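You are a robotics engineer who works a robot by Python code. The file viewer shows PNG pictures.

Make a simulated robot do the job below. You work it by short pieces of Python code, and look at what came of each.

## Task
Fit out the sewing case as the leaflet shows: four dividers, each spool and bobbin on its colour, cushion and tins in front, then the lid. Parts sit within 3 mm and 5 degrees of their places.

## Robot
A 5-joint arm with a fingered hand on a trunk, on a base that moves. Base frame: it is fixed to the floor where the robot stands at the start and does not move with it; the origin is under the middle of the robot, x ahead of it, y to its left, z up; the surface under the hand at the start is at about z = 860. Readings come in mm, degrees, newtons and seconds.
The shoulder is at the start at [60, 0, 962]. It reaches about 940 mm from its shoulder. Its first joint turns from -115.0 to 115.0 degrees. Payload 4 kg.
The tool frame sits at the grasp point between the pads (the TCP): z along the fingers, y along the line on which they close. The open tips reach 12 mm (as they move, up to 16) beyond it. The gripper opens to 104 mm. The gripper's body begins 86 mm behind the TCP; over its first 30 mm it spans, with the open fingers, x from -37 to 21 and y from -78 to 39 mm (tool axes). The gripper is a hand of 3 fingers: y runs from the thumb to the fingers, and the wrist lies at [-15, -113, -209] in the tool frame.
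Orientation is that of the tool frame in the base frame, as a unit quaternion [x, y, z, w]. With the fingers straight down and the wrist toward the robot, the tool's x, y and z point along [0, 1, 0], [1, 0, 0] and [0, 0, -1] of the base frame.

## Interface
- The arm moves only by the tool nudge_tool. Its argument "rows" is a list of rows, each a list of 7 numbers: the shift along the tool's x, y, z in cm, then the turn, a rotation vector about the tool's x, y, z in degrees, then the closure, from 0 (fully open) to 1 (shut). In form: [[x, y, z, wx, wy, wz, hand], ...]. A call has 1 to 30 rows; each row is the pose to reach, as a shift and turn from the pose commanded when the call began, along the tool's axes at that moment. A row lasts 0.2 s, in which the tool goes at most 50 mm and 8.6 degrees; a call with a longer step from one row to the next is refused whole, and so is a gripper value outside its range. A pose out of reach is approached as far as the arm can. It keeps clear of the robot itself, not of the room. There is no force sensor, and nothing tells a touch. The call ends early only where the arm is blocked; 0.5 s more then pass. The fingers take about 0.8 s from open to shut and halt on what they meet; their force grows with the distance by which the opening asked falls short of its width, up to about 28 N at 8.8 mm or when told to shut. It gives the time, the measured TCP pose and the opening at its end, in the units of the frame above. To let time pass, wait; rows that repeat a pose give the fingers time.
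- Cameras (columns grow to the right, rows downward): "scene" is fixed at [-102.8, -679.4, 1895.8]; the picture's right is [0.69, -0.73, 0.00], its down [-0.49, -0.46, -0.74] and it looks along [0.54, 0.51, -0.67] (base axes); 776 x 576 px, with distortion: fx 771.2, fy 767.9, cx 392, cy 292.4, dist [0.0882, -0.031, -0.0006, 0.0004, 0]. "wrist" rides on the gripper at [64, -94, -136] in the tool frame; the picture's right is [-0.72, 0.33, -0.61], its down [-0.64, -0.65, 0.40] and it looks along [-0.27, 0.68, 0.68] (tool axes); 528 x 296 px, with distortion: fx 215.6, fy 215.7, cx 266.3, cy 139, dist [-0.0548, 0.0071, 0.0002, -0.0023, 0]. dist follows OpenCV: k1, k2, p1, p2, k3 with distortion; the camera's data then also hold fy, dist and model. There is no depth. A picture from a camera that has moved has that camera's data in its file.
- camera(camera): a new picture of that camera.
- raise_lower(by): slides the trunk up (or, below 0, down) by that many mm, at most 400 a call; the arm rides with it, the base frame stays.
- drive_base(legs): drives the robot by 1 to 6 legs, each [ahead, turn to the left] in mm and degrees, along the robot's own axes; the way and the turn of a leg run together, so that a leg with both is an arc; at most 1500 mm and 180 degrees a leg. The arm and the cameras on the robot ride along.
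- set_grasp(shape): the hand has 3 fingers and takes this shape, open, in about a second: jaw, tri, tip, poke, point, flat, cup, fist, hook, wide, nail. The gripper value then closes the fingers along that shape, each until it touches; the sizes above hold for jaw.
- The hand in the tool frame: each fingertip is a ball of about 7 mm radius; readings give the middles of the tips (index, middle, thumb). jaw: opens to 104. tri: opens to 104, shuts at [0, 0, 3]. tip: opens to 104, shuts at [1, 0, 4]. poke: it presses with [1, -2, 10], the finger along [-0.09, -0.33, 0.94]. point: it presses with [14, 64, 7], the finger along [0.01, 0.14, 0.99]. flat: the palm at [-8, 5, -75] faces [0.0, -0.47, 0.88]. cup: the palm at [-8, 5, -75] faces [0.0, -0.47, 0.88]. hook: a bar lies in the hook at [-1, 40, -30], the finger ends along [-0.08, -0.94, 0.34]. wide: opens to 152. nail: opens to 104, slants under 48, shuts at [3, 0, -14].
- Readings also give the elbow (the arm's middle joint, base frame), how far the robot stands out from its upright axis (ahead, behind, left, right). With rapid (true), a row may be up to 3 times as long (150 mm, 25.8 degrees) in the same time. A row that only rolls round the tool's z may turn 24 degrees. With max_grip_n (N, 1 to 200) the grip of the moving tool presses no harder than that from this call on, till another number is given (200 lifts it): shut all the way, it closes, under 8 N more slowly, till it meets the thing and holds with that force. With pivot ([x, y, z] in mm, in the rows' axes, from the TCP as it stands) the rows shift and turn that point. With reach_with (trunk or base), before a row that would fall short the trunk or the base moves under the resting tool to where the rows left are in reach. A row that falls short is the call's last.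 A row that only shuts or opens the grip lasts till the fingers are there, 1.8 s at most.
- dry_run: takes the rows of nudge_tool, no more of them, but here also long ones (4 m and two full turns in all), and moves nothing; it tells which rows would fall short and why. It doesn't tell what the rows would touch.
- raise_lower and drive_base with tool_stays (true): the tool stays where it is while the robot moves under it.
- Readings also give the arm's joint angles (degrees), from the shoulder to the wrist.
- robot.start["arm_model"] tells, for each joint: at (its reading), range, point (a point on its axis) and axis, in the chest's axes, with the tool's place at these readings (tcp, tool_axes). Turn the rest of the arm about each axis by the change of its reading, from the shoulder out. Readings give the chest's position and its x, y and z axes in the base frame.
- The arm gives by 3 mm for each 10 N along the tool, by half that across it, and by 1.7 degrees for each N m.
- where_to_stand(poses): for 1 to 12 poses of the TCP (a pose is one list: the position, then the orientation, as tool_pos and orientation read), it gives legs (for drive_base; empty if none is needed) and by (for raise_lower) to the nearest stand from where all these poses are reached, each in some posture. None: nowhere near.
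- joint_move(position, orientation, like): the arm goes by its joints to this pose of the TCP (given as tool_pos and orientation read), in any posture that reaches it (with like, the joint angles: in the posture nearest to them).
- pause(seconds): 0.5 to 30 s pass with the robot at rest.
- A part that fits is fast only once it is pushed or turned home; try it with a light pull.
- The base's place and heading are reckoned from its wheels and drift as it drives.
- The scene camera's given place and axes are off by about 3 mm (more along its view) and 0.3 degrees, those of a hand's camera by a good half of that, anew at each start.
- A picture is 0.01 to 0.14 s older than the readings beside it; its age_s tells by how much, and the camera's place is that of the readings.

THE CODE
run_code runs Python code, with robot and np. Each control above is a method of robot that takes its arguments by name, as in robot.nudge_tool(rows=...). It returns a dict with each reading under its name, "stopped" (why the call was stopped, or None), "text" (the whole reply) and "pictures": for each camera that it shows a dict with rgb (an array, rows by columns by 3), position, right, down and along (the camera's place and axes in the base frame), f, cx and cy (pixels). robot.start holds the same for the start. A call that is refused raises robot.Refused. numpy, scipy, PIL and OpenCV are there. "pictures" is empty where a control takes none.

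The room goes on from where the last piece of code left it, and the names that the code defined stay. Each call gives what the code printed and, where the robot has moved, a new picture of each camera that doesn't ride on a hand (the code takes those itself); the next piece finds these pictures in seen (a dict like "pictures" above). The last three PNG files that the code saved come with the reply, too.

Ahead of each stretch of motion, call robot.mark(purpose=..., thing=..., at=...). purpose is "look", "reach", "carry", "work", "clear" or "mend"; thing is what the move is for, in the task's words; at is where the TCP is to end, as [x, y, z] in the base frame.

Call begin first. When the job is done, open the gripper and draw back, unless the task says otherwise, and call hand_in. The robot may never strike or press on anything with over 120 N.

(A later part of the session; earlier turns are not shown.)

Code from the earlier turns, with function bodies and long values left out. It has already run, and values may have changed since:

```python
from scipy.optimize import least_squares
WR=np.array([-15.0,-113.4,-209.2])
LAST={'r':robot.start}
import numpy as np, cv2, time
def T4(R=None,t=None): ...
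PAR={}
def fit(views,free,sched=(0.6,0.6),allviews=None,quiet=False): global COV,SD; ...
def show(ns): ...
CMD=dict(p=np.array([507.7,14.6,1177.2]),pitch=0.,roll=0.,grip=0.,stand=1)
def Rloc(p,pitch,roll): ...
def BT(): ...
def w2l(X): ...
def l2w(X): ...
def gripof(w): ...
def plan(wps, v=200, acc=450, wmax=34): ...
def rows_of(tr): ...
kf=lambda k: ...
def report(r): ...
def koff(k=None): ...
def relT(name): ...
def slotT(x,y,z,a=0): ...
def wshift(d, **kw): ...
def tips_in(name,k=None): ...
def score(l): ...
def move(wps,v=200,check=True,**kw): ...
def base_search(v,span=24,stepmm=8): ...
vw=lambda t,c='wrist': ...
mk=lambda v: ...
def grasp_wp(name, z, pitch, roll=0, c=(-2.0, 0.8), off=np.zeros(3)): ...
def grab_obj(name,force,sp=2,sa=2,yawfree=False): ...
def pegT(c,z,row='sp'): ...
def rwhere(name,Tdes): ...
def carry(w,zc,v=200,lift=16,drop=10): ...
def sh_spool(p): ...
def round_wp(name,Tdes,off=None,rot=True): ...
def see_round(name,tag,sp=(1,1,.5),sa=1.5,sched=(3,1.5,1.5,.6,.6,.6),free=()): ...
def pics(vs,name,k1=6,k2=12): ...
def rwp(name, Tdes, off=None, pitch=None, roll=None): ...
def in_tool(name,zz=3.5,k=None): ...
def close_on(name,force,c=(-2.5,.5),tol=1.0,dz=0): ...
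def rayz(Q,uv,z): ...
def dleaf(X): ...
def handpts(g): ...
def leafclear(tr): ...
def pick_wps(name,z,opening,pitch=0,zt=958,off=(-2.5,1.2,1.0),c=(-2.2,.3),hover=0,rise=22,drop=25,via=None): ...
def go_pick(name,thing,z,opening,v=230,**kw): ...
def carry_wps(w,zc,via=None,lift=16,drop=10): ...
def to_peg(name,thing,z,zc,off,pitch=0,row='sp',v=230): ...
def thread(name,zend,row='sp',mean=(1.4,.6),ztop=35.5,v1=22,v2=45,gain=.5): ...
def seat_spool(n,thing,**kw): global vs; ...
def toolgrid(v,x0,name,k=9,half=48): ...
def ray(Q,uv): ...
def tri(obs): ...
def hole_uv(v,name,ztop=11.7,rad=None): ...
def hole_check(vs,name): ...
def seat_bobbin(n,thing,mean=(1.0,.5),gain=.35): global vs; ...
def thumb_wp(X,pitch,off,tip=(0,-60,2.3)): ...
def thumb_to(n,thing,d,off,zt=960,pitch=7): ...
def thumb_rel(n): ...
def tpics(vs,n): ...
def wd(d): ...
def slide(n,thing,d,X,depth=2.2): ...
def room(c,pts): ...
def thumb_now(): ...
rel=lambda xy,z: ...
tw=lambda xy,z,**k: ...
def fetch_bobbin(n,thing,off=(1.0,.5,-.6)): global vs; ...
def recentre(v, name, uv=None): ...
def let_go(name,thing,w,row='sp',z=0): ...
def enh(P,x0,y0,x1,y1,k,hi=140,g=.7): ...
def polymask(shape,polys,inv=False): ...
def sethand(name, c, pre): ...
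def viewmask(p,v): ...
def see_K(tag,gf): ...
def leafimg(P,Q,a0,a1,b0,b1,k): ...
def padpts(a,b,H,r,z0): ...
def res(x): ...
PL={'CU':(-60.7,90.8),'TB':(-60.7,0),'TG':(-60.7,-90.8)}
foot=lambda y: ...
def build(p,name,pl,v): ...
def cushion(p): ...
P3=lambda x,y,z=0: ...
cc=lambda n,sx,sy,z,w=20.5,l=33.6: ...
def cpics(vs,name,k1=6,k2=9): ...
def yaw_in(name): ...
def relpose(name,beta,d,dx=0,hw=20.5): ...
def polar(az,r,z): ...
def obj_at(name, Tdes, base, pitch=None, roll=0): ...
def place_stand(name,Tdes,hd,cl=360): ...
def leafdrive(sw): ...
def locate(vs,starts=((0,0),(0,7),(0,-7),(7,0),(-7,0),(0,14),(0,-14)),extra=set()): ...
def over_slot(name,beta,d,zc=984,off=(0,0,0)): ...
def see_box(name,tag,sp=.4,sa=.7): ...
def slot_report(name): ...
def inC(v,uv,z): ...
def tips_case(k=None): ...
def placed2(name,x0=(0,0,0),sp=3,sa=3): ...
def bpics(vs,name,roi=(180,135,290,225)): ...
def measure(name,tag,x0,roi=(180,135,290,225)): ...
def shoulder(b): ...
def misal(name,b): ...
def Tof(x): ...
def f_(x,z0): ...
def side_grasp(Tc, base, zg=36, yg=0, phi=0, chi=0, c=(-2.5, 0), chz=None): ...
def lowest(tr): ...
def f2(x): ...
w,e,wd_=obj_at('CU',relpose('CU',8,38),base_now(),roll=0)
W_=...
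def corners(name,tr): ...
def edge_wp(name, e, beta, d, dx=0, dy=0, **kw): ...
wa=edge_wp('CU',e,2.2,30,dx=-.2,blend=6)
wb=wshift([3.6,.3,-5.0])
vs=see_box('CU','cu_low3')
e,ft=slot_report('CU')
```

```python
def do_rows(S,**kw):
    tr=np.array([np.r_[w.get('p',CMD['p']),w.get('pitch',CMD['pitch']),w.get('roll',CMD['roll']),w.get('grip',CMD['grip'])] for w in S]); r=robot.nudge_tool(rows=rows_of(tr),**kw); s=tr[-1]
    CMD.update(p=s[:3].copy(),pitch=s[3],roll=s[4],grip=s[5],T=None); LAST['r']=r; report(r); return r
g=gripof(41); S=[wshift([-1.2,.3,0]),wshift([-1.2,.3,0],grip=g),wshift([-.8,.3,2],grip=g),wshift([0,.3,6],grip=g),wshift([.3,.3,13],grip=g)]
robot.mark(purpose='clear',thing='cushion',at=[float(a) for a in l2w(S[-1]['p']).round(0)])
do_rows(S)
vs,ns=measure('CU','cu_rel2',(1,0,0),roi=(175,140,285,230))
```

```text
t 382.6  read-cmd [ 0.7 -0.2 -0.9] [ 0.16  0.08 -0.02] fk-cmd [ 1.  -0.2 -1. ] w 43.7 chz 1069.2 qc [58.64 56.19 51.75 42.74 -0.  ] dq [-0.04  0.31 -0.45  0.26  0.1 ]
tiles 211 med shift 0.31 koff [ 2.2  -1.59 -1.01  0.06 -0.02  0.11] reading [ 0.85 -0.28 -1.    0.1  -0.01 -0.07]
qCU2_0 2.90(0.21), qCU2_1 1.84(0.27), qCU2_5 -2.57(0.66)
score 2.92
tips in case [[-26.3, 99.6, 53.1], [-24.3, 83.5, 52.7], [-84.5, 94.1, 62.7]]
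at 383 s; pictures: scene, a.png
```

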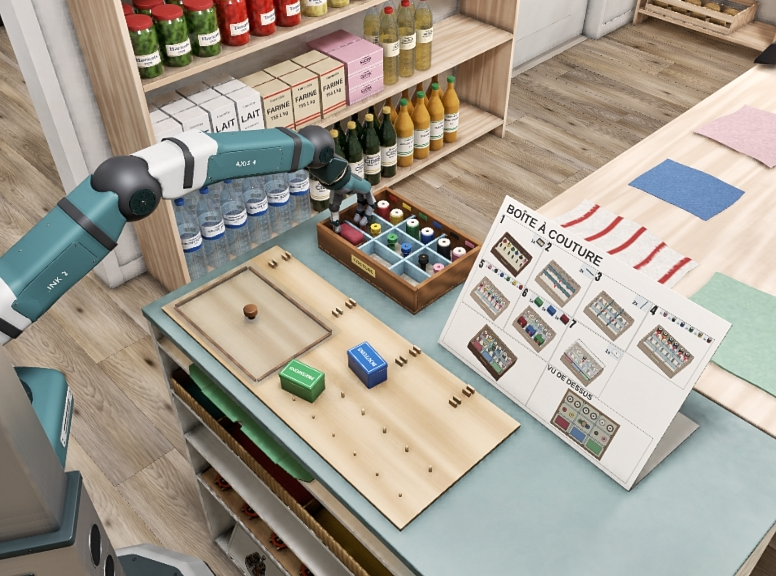

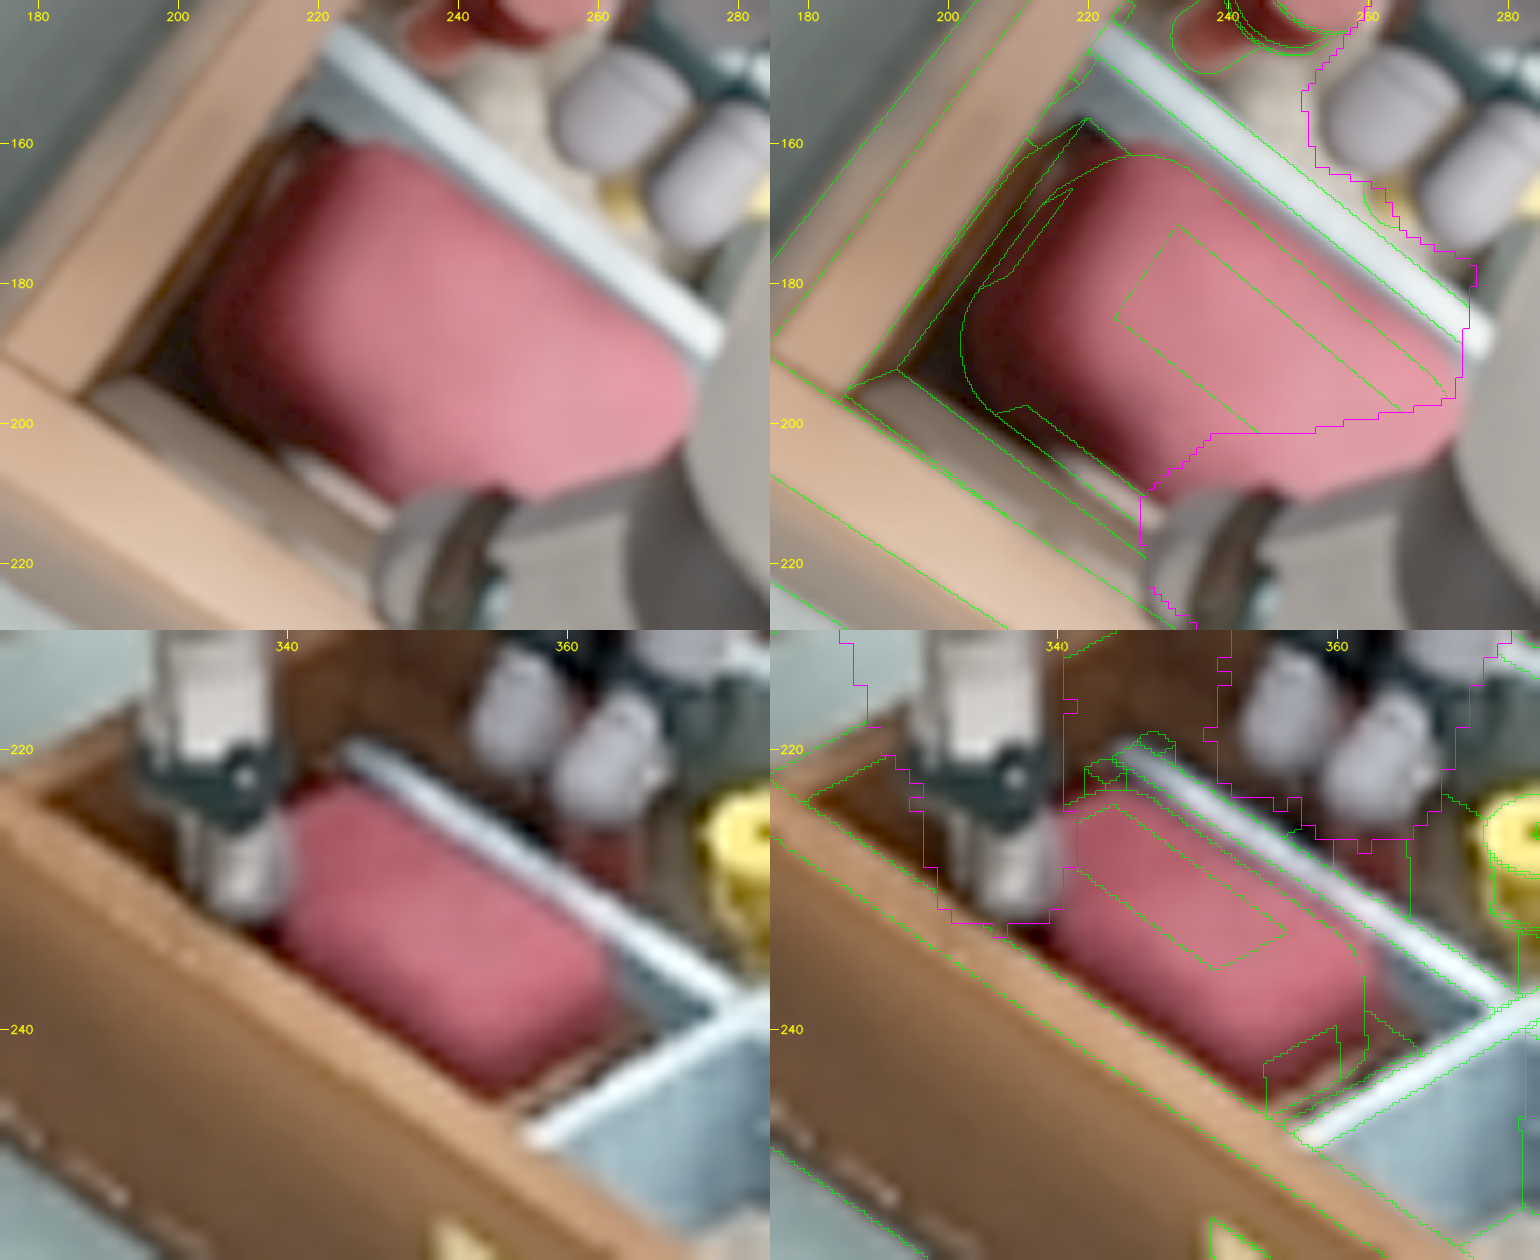

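```python
f3={ns[0],ns[1],ns[5]}
for st in ([4,2,-2],[5,1,-3],[4,3,0]):
    PAR[ns[0]],PAR[ns[1]],PAR[ns[5]]=st
    fit(vs,f3,(1.5,.6,.6,.6,.6),quiet=True); print(st,np.round([PAR[n] for n in ns],2),score(vs[0]['lin']),score(vs[1]['lin']))
bpics(vs,'CU',(175,140,285,230))
def tip_wp(X,pitch,tip,off=None):
    # pose that puts the given point of the tool at X (case axes)
    Xl=w2l((slotT(0,0,0)@np.r_[X,1])[:3]); p=Xl.copy()
    for i in range(4): p=Xl-Rloc(p,pitch,0)@np.array(tip)
    return dict(p=p-(koff()[:3] if off is None else np.array(off)),pitch=pitch,roll=0)
w=tip_wp([-38,88,44],-13.5,[-2.5,21.5,3.8]); R=Rloc(w['p'],w['pitch'],0); print(np.linalg.norm(w['p']+R@WR-[60,0,1069.2]))
T=np.linalg.inv(slotT(0,0,0))@BT()@T4(R,w['p']+koff()[:3]); print((T@[0,-23,2.7,1]).round(1))
```

```text
[4, 2, -2] [5.65 2.28 0.   0.   0.   2.08] 2.312011980302069 3.381661615240756
[5, 1, -3] [5.68 2.28 0.   0.   0.   2.14] 2.30360305546533 3.380632978780787
[4, 3, 0] [5.64 2.26 0.   0.   0.   2.04] 2.3159417054290965 3.3825236998625816
673.481072550841
[-81.   91.1  55.5   1. ]
at 383 s; pictures: a.png
```

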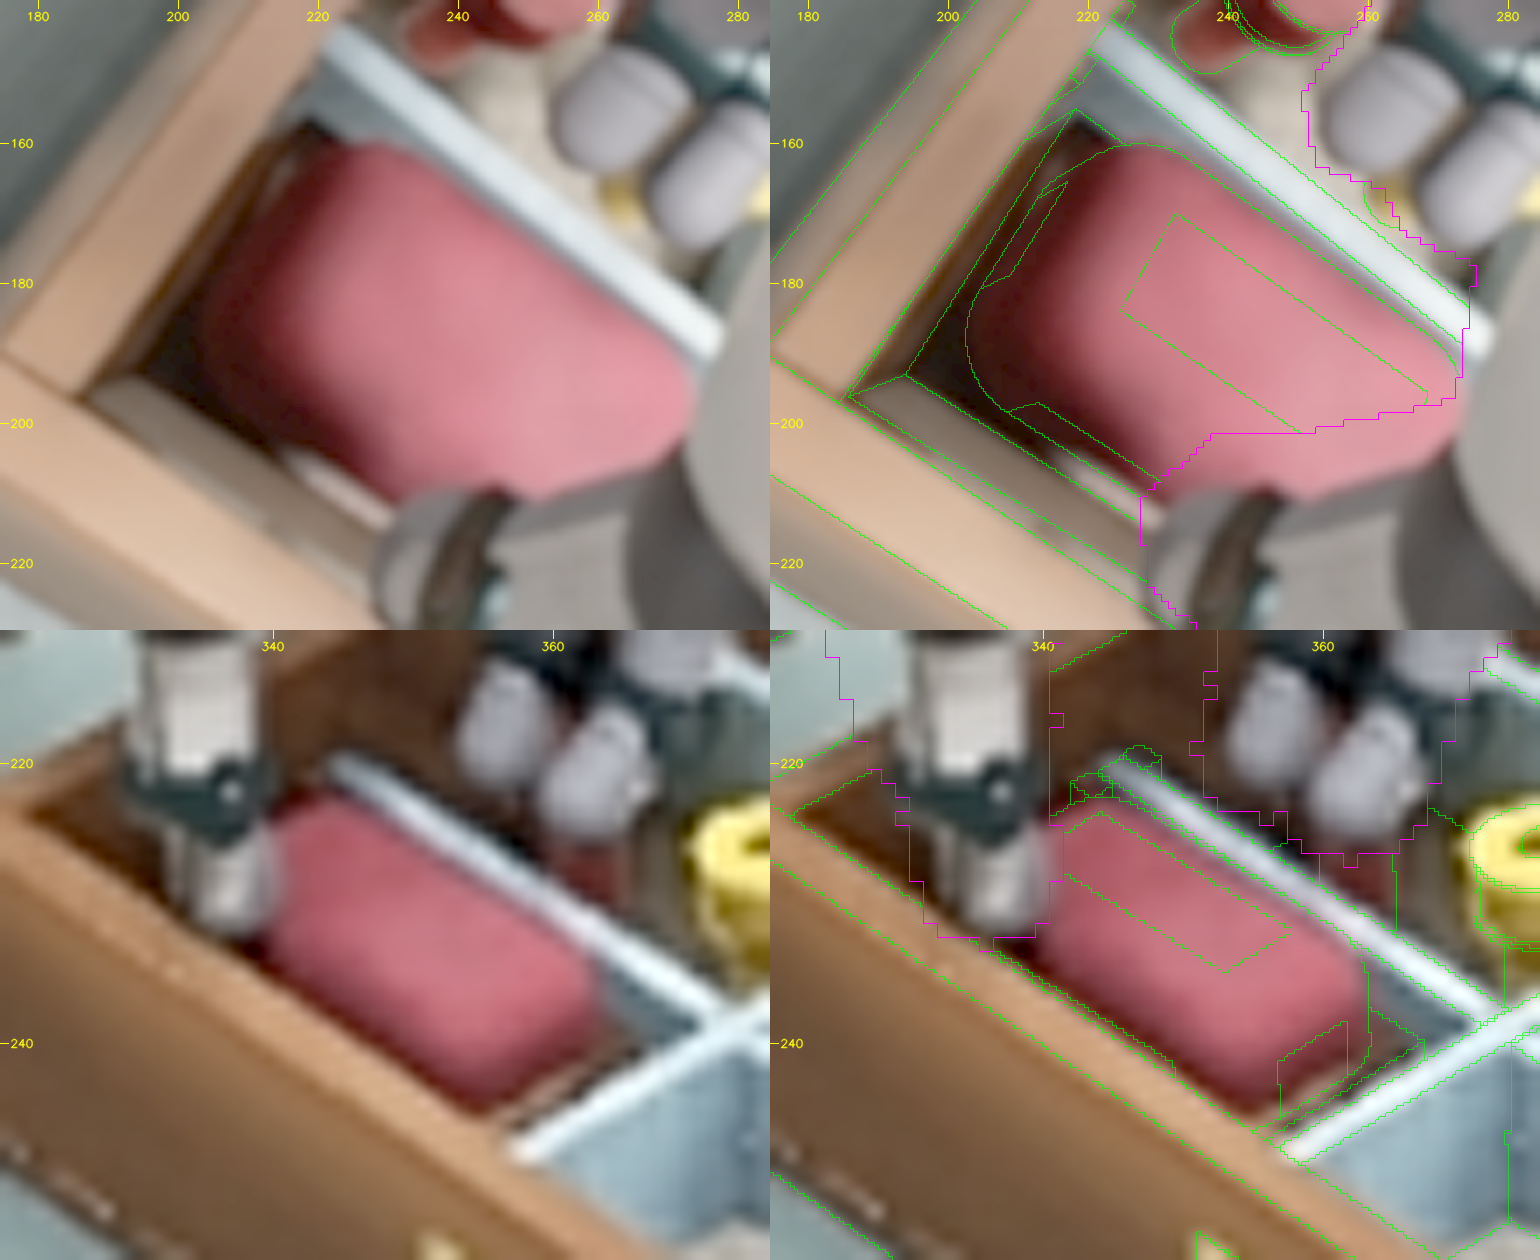

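```python
tp=[-2.5,20.3,3.8]; off=np.array([1.9,-1.5,.8])
wa=tip_wp([-28.3,93.3,45.0],-15.5,tp,off); wb=tip_wp([-31,92.8,44.0],-15.5,tp,off); wc=tip_wp([-37.9,89.6,44.0],-15.5,tp,off)
W_=[dict(grip=gripof(28),blend=3,v=60,**wa),dict(blend=1,v=20,**wb),dict(v=12,**wc)]
tr=plan(W_,60)
for s in tr:
    T=np.linalg.inv(slotT(0,0,0))@BT()@T4(Rloc(s[:3],s[3],s[4]),s[:3]+off); w_=104*(1-s[5])/2; print((T@[-2.5,w_+6.3,3.8,1])[:3].round(1),(T@[0,-w_-8,2.7,1])[:3].round(1))
robot.mark(purpose='mend',thing='cushion',at=[float(a) for a in l2w(wc['p']).round(0)])
move(W_,v=60)
vs,ns=measure('CU','cu_push3',(.8,.5,0),roi=(175,135,285,225))
```

```text
[-26.4  91.8  52.4] [-77.5  94.8  62.2]
[-27.4  92.6  48.6] [-73.1  95.5  59.9]
[-28.3  93.2  45.3] [-69.2  96.   57.6]
[-31.8  92.4  44. ] [-72.2  95.3  56.4]
[-33.9  91.4  44. ] [-74.4  94.4  56.4]
[-36.   90.4  44. ] [-76.5  93.4  56.4]
[-37.9  89.6  44. ] [-78.3  92.6  56.4]
t 384.5  read-cmd [ 1.5  0.6 -0.2] [-0.14 -0.03  0.11] fk-cmd [ 1.3  0.3 -0.7] w 29.9 chz 1069.2 qc [58.79 64.6  35.86 58.04  0.  ] dq [-0.09  0.    0.14 -0.24  0.  ]
tiles 234 med shift 0.42 koff [ 1.99 -1.36 -0.02 -0.01 -0.14  0.21] reading [ 0.99  0.43 -0.21 -0.07 -0.1   0.08]
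qCU3_0 0.71(0.19), qCU3_1 0.70(0.41), qCU3_5 0.36(0.70)
score 3.02
tips in case [[-37.8, 98.1, 43.0], [-38.1, 80.8, 43.1], [-78.7, 93.0, 54.7]]
at 384 s; pictures: scene, a.png
```

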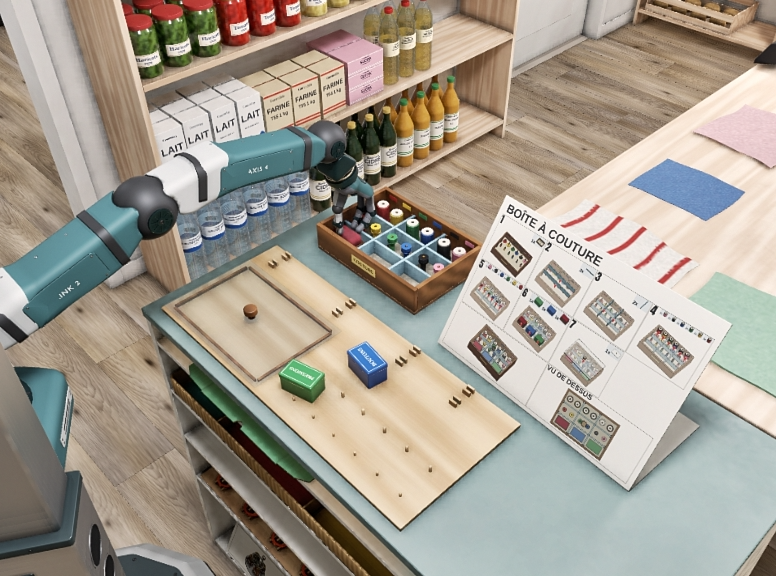

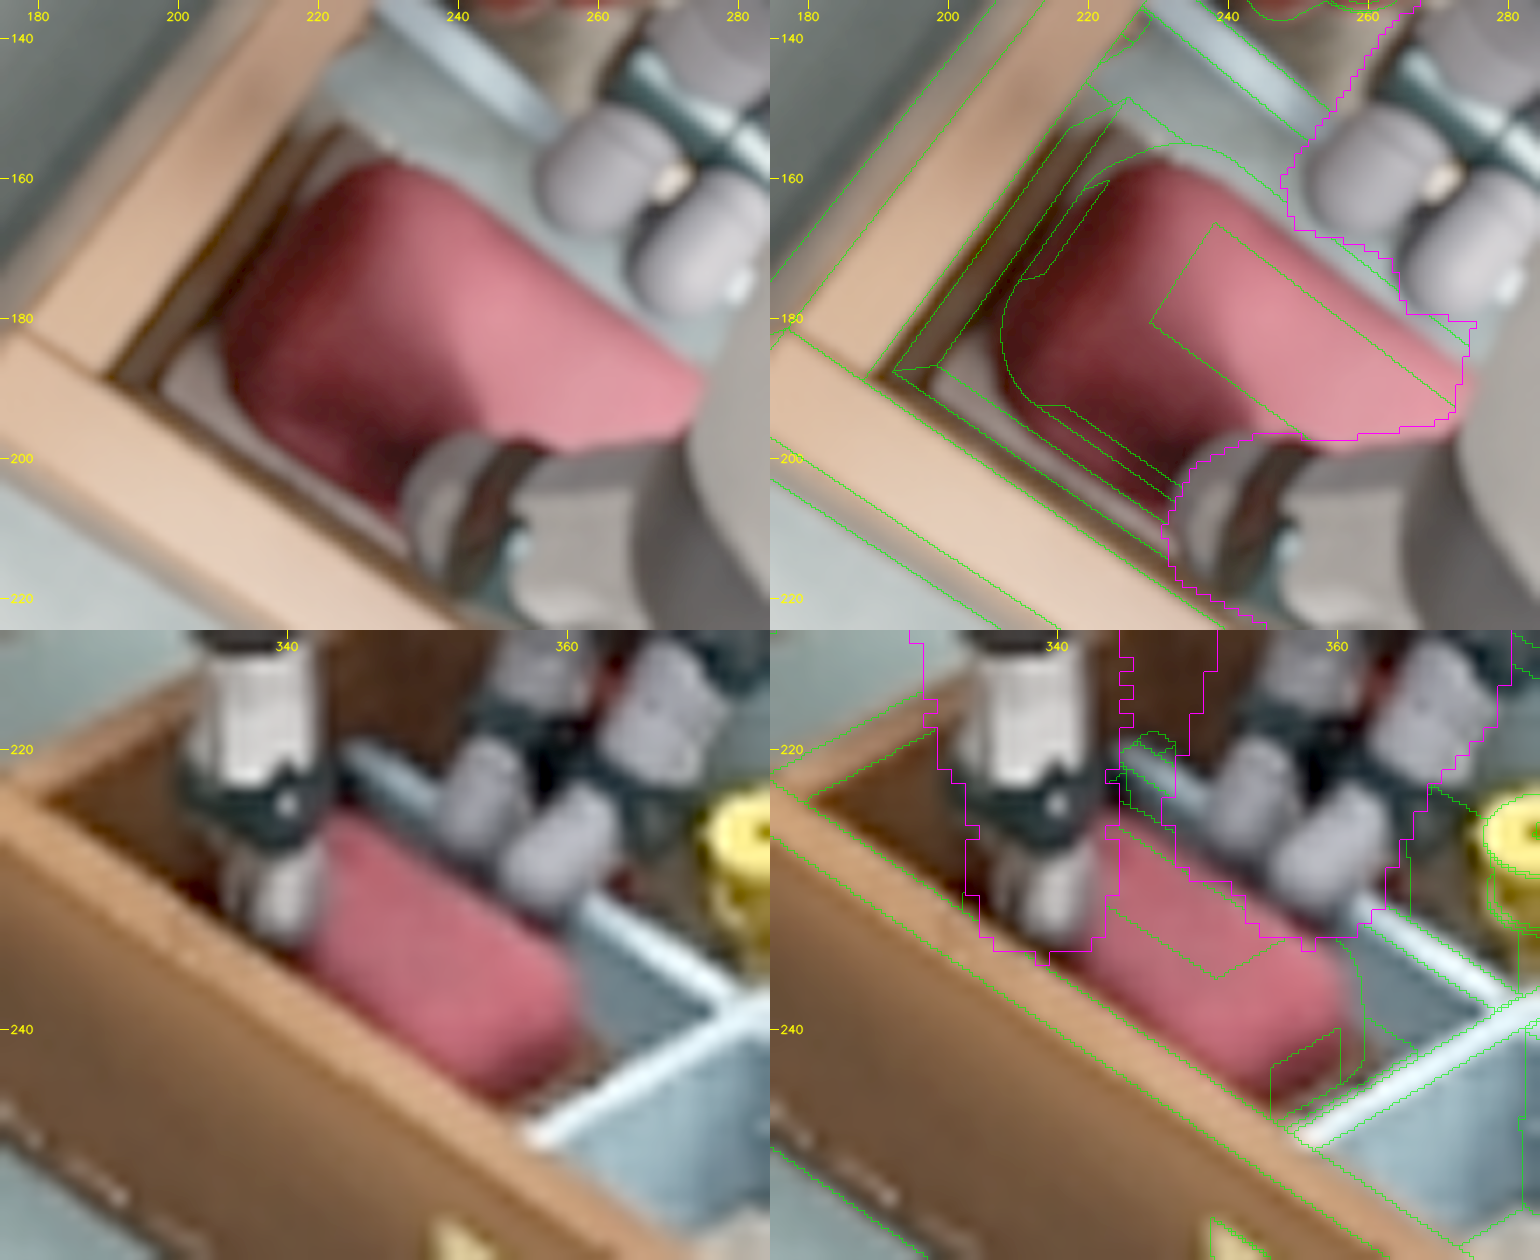

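```python
f3={ns[0],ns[1],ns[5]}
for st in ([-2,0,0],[-4,1,0],[-3,-1,1]):
    PAR[ns[0]],PAR[ns[1]],PAR[ns[5]]=st
    fit(vs,f3|kf(vs[0]['k']),(1.5,.6,.6,.6,.6),quiet=True); print(st,np.round([PAR[n] for n in ns],2),score(vs[0]['lin']),score(vs[1]['lin']))
x0={n:PAR[n] for n in ns}
bpics(vs,'CU',(175,135,285,225)); tips_case(); tips_in('CU')
fit(vs,set(ns),(1.5,.6,.6,.6,.6),quiet=True); show(ns); PAR.update(x0)
```

```text
[-2, 0, 0] [-2.01  0.56  0.    0.    0.    1.24] 2.9223553726834606 3.266608400820485
[-4, 1, 0] [-4.29  0.96  0.    0.    0.    1.2 ] 2.9484615914952874 3.1935741601755803
[-3, -1, 1] [-2.    0.47  0.    0.    0.    1.24] 2.920807100095424 3.266094005076449
tips in case [[-37.7, 98.0, 42.5], [-37.9, 80.7, 42.7], [-78.7, 92.9, 54.1]]
tcp in CU [ 6.3  1.  51.7] tips [[25.1, 6.2, 42.5], [24.5, -11.1, 42.7], [-15.9, 2.0, 54.1]]
qCU3_0 -2.36(0.38), qCU3_1 0.40(0.65), qCU3_2 0.03(0.76), qCU3_3 -0.44(1.14), qCU3_4 0.60(0.78), qCU3_5 0.96(0.48)
at 384 s; pictures: a.png
```

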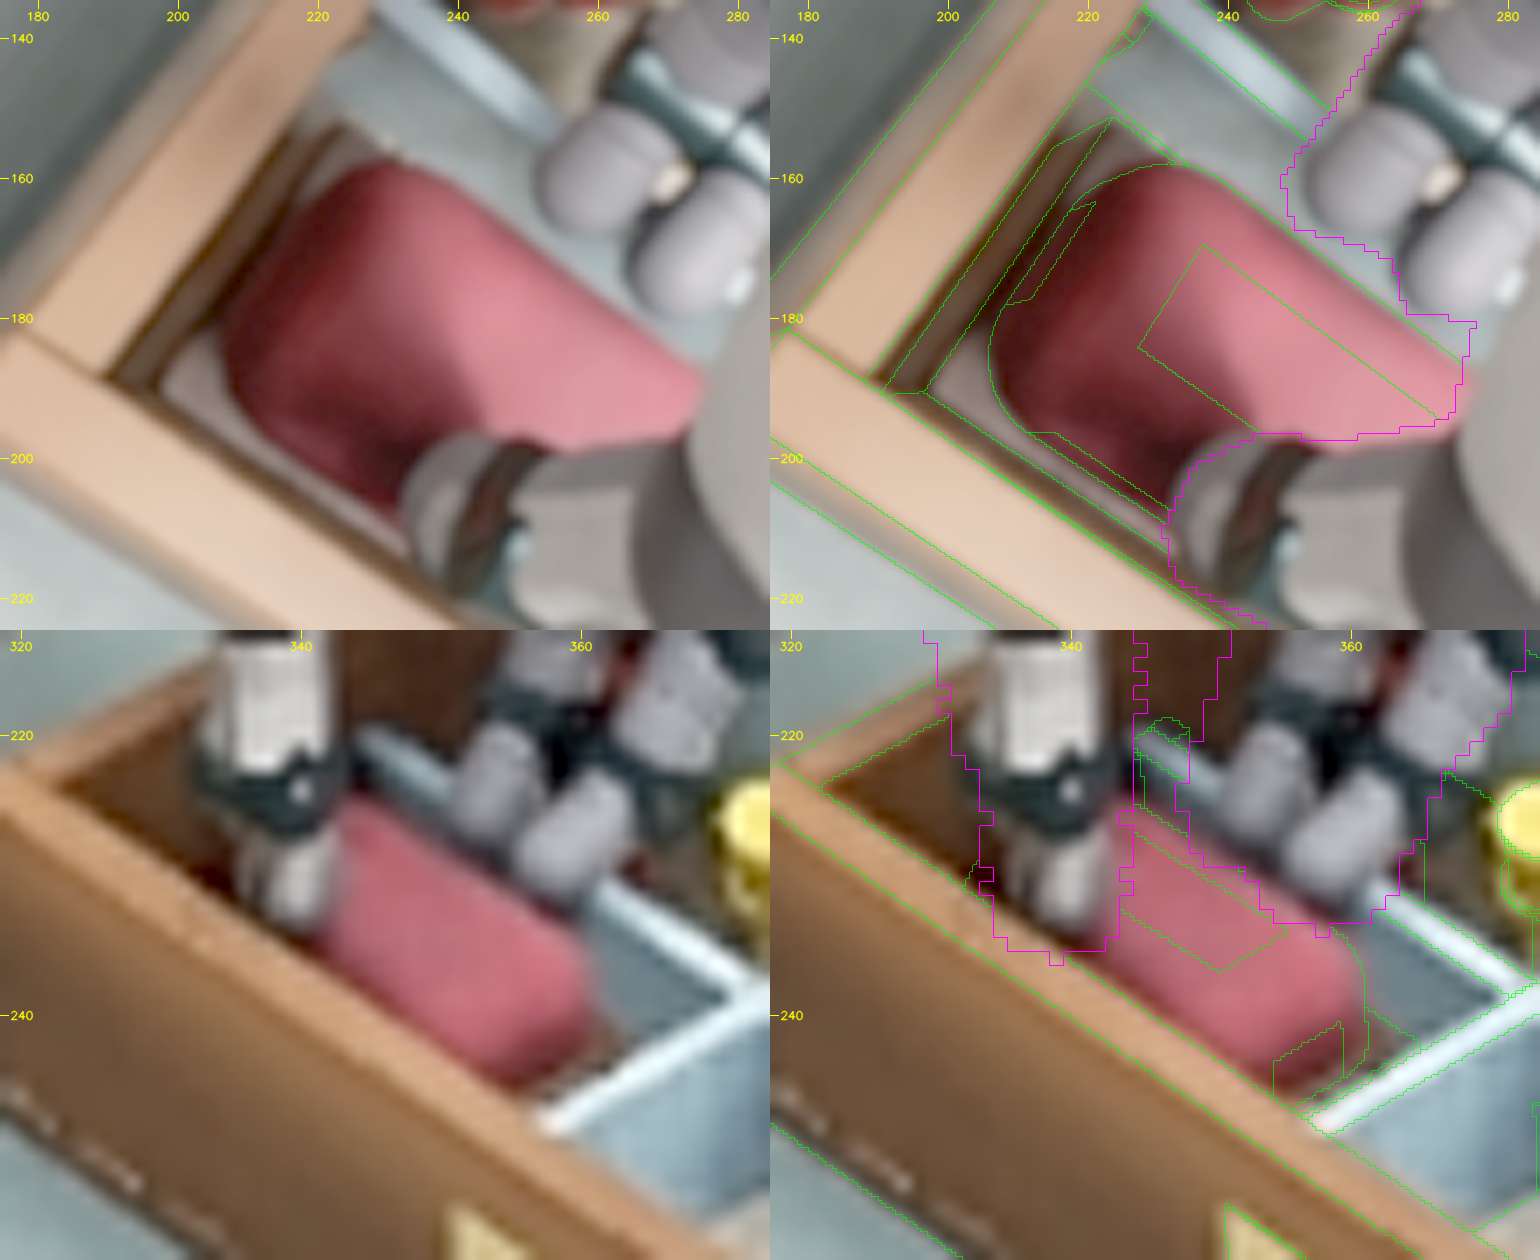

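```python
PL.update(CU=(-60.4,90.4),TB=(-60.4,0),TG=(-60.4,-90.4))
print(koff().round(2)); off=np.array([2.0,-1.5,-.3])
th=[0,-28.3,2.7]
w0=wshift([.5,0,3.0],blend=1.5,v=30)
wa=tip_wp([-83.3,91,56.5],-8,th,off); wb=tip_wp([-83.6,91,51.0],-8,th,off)
W_=[w0,dict(grip=gripof(40),blend=2,v=50,**wa),dict(v=15,**wb)]
tr=plan(W_,50)
for s in tr:
    T=np.linalg.inv(slotT(0,0,0))@BT()@T4(Rloc(s[:3],s[3],s[4]),s[:3]+off); w_=104*(1-s[5])/2; print((T@[-2.5,w_+6.3,3.8,1])[:3].round(1),(T@[0,-w_-8.3,2.7,1])[:3].round(1))
robot.mark(purpose='mend',thing='cushion',at=[float(a) for a in l2w(wb['p']).round(0)])
move(W_,v=50)
vs,ns=measure('CU','cu_thumb',(-2.5,.9,1),roi=(175,135,285,225)); print(score(vs[1]['lin']))
```

```text
[ 2.01 -1.47 -0.54 -0.27 -0.13  0.19]
[-36.6  89.5  46. ] [-78.6  92.5  58.2]
[-34.3  88.9  46.4] [-80.1  92.1  57.8]
[-32.   88.4  47. ] [-81.6  91.6  57.3]
[-29.8  87.8  47.6] [-83.1  91.1  56.6]
[-29.6  87.7  44.6] [-83.5  91.   53.3]
[-29.7  87.7  42.3] [-83.6  91.   51. ]
t 386.2  read-cmd [0.7 0.1 1.5] [-0.01 -0.09  0.01] fk-cmd [ 0.7 -0.2  1.9] w 38.9 chz 1069.3 qc [58.93 56.28 53.43 41.28  0.  ] dq [-0.03  0.02 -0.33  0.32  0.  ]
tiles 222 med shift 0.31 koff [ 1.74 -1.72  1.54 -0.12 -0.05  0.18] reading [ 0.4  -0.5   2.06 -0.04 -0.04  0.05]
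qCU4_0 -2.33(0.10), qCU4_1 1.25(0.22), qCU4_5 1.04(0.35)
score 2.84
tips in case [[-29.1, 95.7, 42.9], [-29.0, 78.9, 43.8], [-81.8, 90.7, 52.3]]
3.540604208072247
at 386 s; pictures: scene, a.png
```

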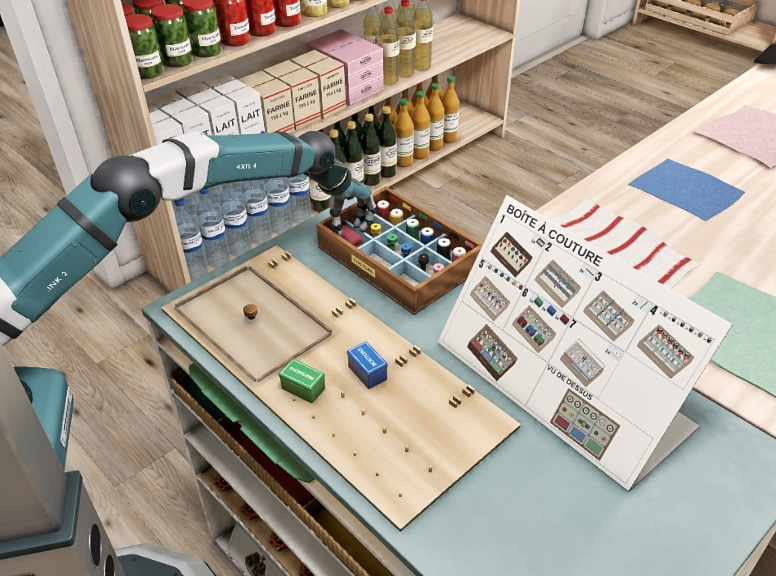

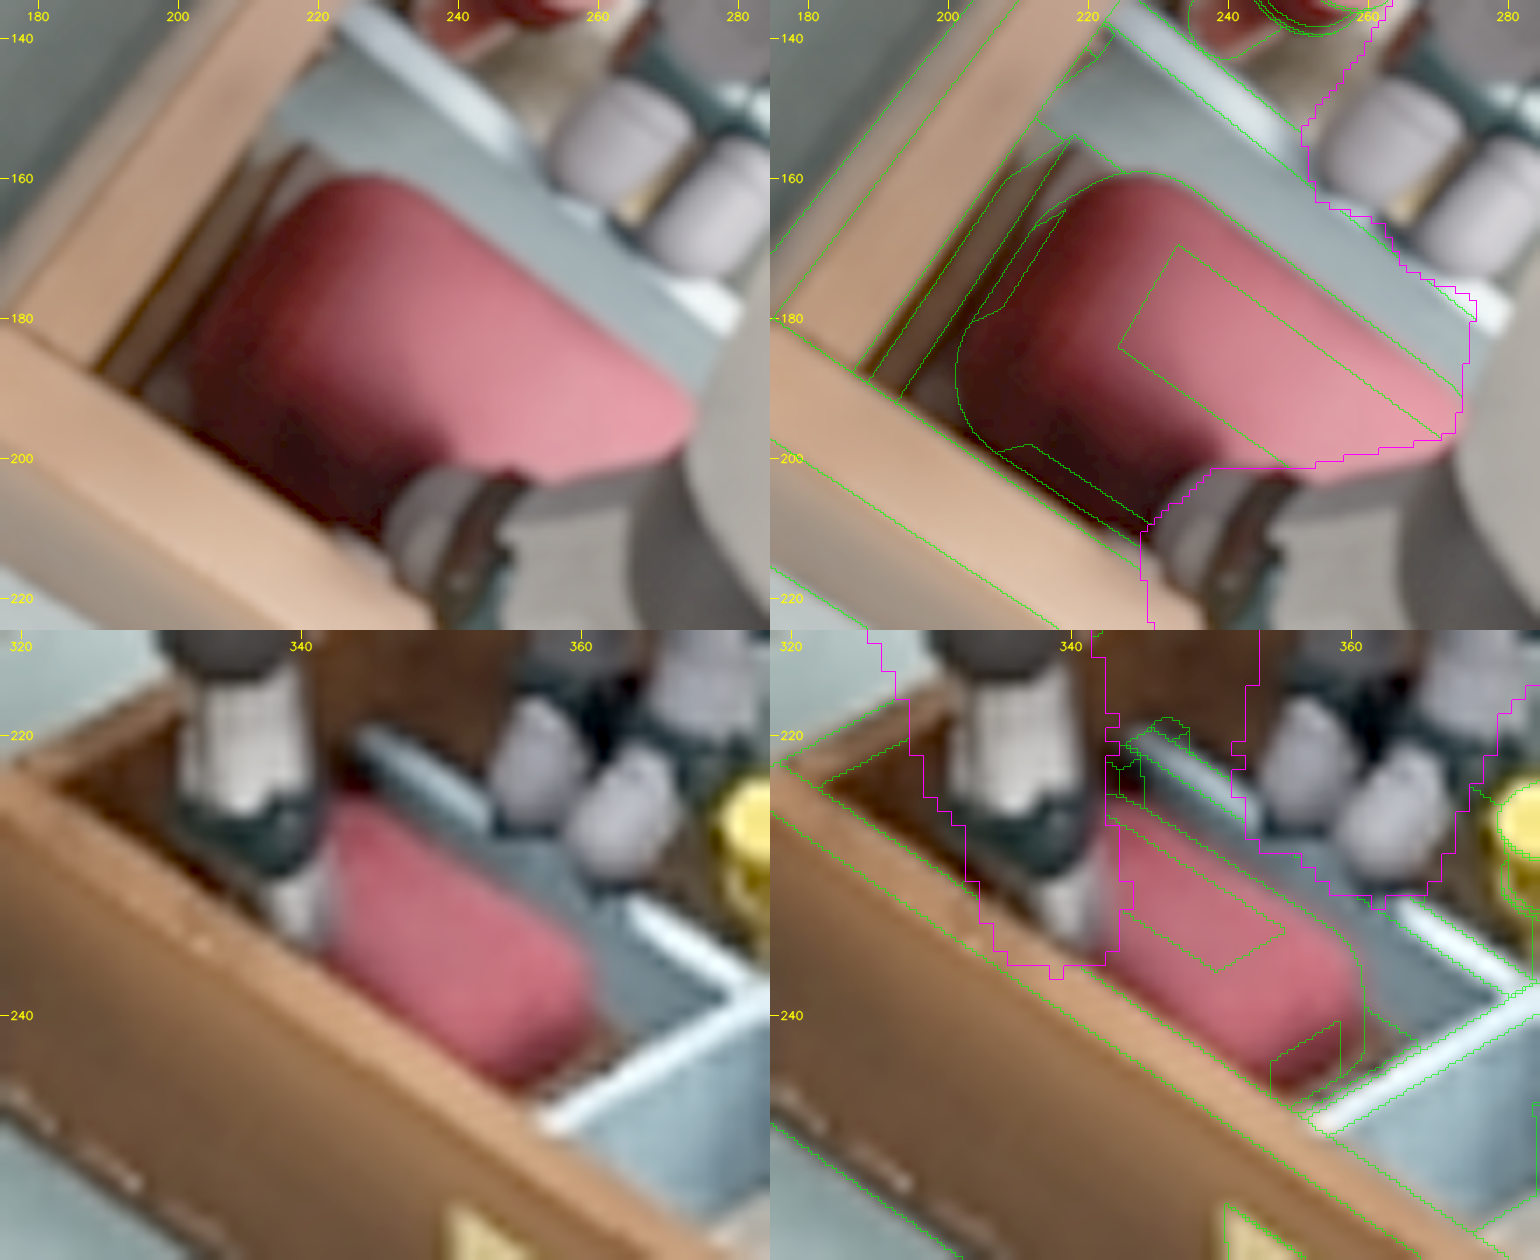

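```python
wb=wshift([2.6,-.8,-.8]); robot.mark(purpose='mend',thing='cushion',at=[float(a) for a in l2w(wb['p']).round(0)])
move([wb],v=6)
def best_fit(vs,ns,starts):
    f3={ns[0],ns[1],ns[5]}; out=[]
    for st in starts:
        PAR[ns[0]],PAR[ns[1]],PAR[ns[5]]=st
        fit(vs,f3,(1.5,.6,.6,.6),quiet=True); s=score(vs[0]['lin']); out.append((s,[PAR[n] for n in ns])); print(st,np.round([PAR[ns[i]] for i in(0,1,5)],2),round(s,3),round(score(vs[1]['lin']),3))
    s,x=min(out,key=lambda a:a[0]); PAR.update(zip(ns,x)); fit(vs,f3,(.6,),quiet=True)
vs,ns=measure('CU','cu_thumb2',(-1,.9,1),roi=(175,135,285,225)); best_fit(vs,ns,[(-2.5,1,1),(0,.5,0),(2,0,0)]); bpics(vs,'CU',(175,135,285,225))
```

```text
t 387.3  read-cmd [-0.7 -0.2  2.5] [ 0.14 -0.    0.07] fk-cmd [ 0.6 -1.   2.7] w 40.2 chz 1069.3 qc [58.99 56.98 52.25 41.76 -0.  ] dq [ 0.01  0.12 -0.65  0.54  0.  ]
tiles 221 med shift 0.32 koff [ 1.72 -1.86  2.   -0.05  0.02  0.19] reading [-0.17 -0.8   3.12 -0.01 -0.01 -0.  ]
qCU5_0 -2.46(0.11), qCU5_1 1.25(0.16), qCU5_5 0.91(0.37)
score 2.83
tips in case [[-26.4, 94.8, 42.6], [-26.3, 78.0, 43.4], [-81.7, 90.4, 52.6]]
(-2.5, 1, 1) [-2.47  1.23  0.88] 2.202 3.296
(0, 0.5, 0) [-2.28  1.18  1.05] 2.259 3.327
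(2, 0, 0) [ 0.99  1.05 -1.65] 2.534 3.413
at 387 s; pictures: scene, a.png
```

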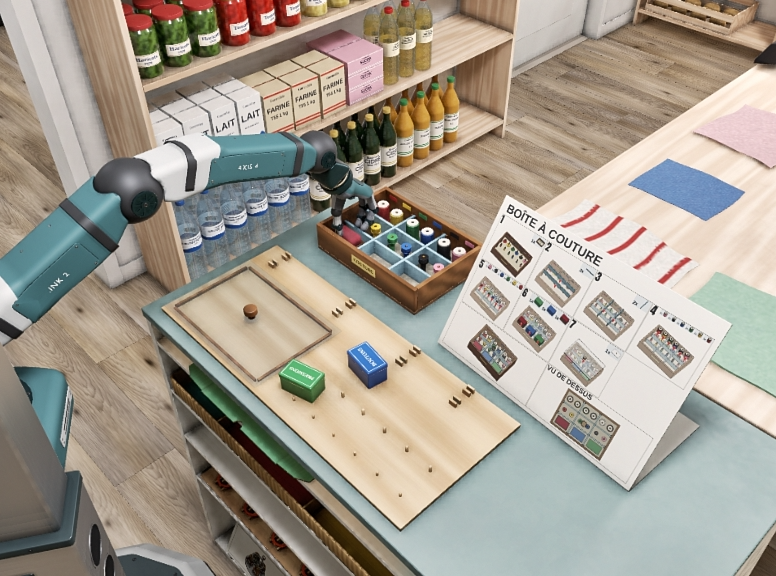

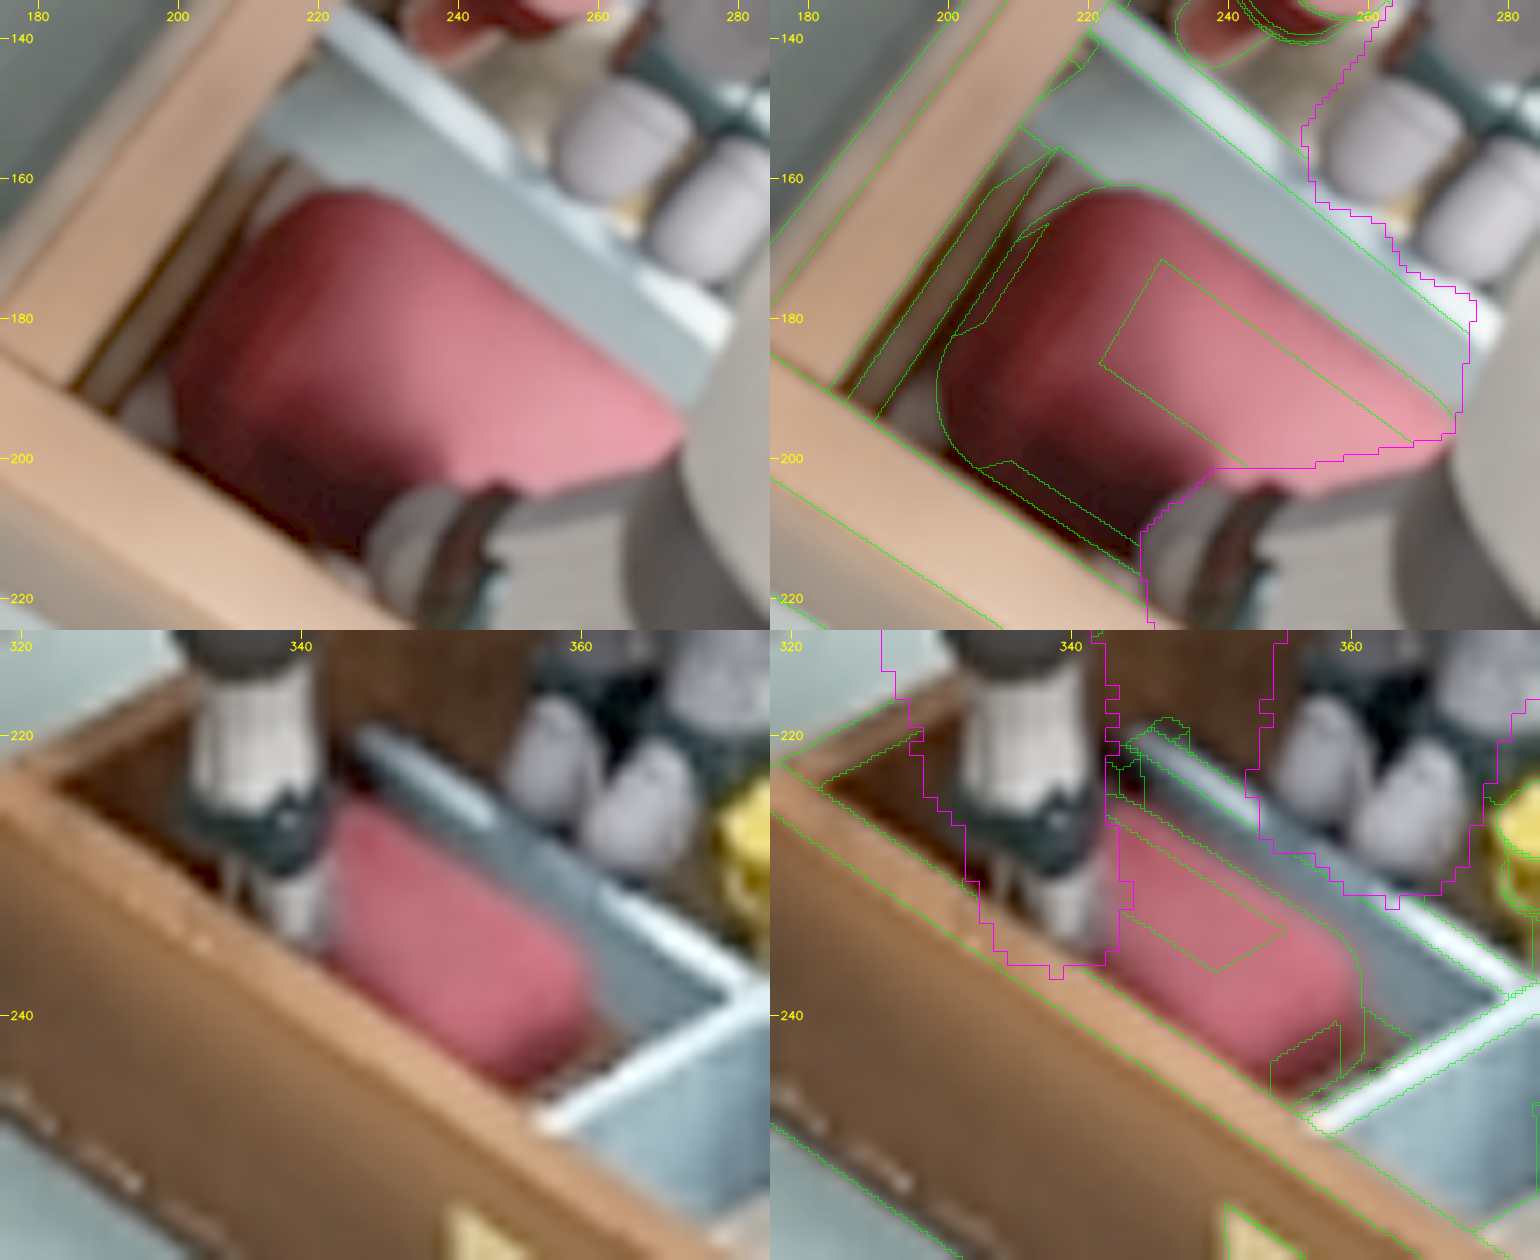

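```python
wb=wshift([2.6,-.9,.5]); robot.mark(purpose='mend',thing='cushion',at=[float(a) for a in l2w(wb['p']).round(0)])
move([wb],v=6)
vs,ns=measure('CU','cu_thumb3',(-1,.9,1),roi=(175,135,285,225)); best_fit(vs,ns,[(-2.5,1,1),(0,.5,0),(2,0,0)]); bpics(vs,'CU',(175,135,285,225))
```

```text
t 388.4  read-cmd [ 0.5 -0.   2. ] [ 0.15 -0.    0.14] fk-cmd [ 1.2 -0.5  1.3] w 42.2 chz 1069.2 qc [59.05 57.62 50.96 42.42  0.  ] dq [-0.05  0.28 -0.76  0.58 -0.1 ]
tiles 220 med shift 0.29 koff [ 1.78 -1.76  1.07 -0.02  0.07  0.23] reading [ 0.52 -0.22  1.7   0.09  0.09  0.12]
qCU6_0 -2.08(0.12), qCU6_1 0.74(0.19), qCU6_5 1.44(0.40)
score 2.83
tips in case [[-23.9, 94.0, 42.1], [-23.8, 77.2, 43.0], [-81.4, 89.5, 52.0]]
(-2.5, 1, 1) [-2.15  0.74  1.23] 2.304 3.284
(0, 0.5, 0) [-1.84  0.67  2.2 ] 2.318 3.35
(2, 0, 0) [0.62 0.56 1.33] 2.613 3.406
at 388 s; pictures: scene, a.png
```

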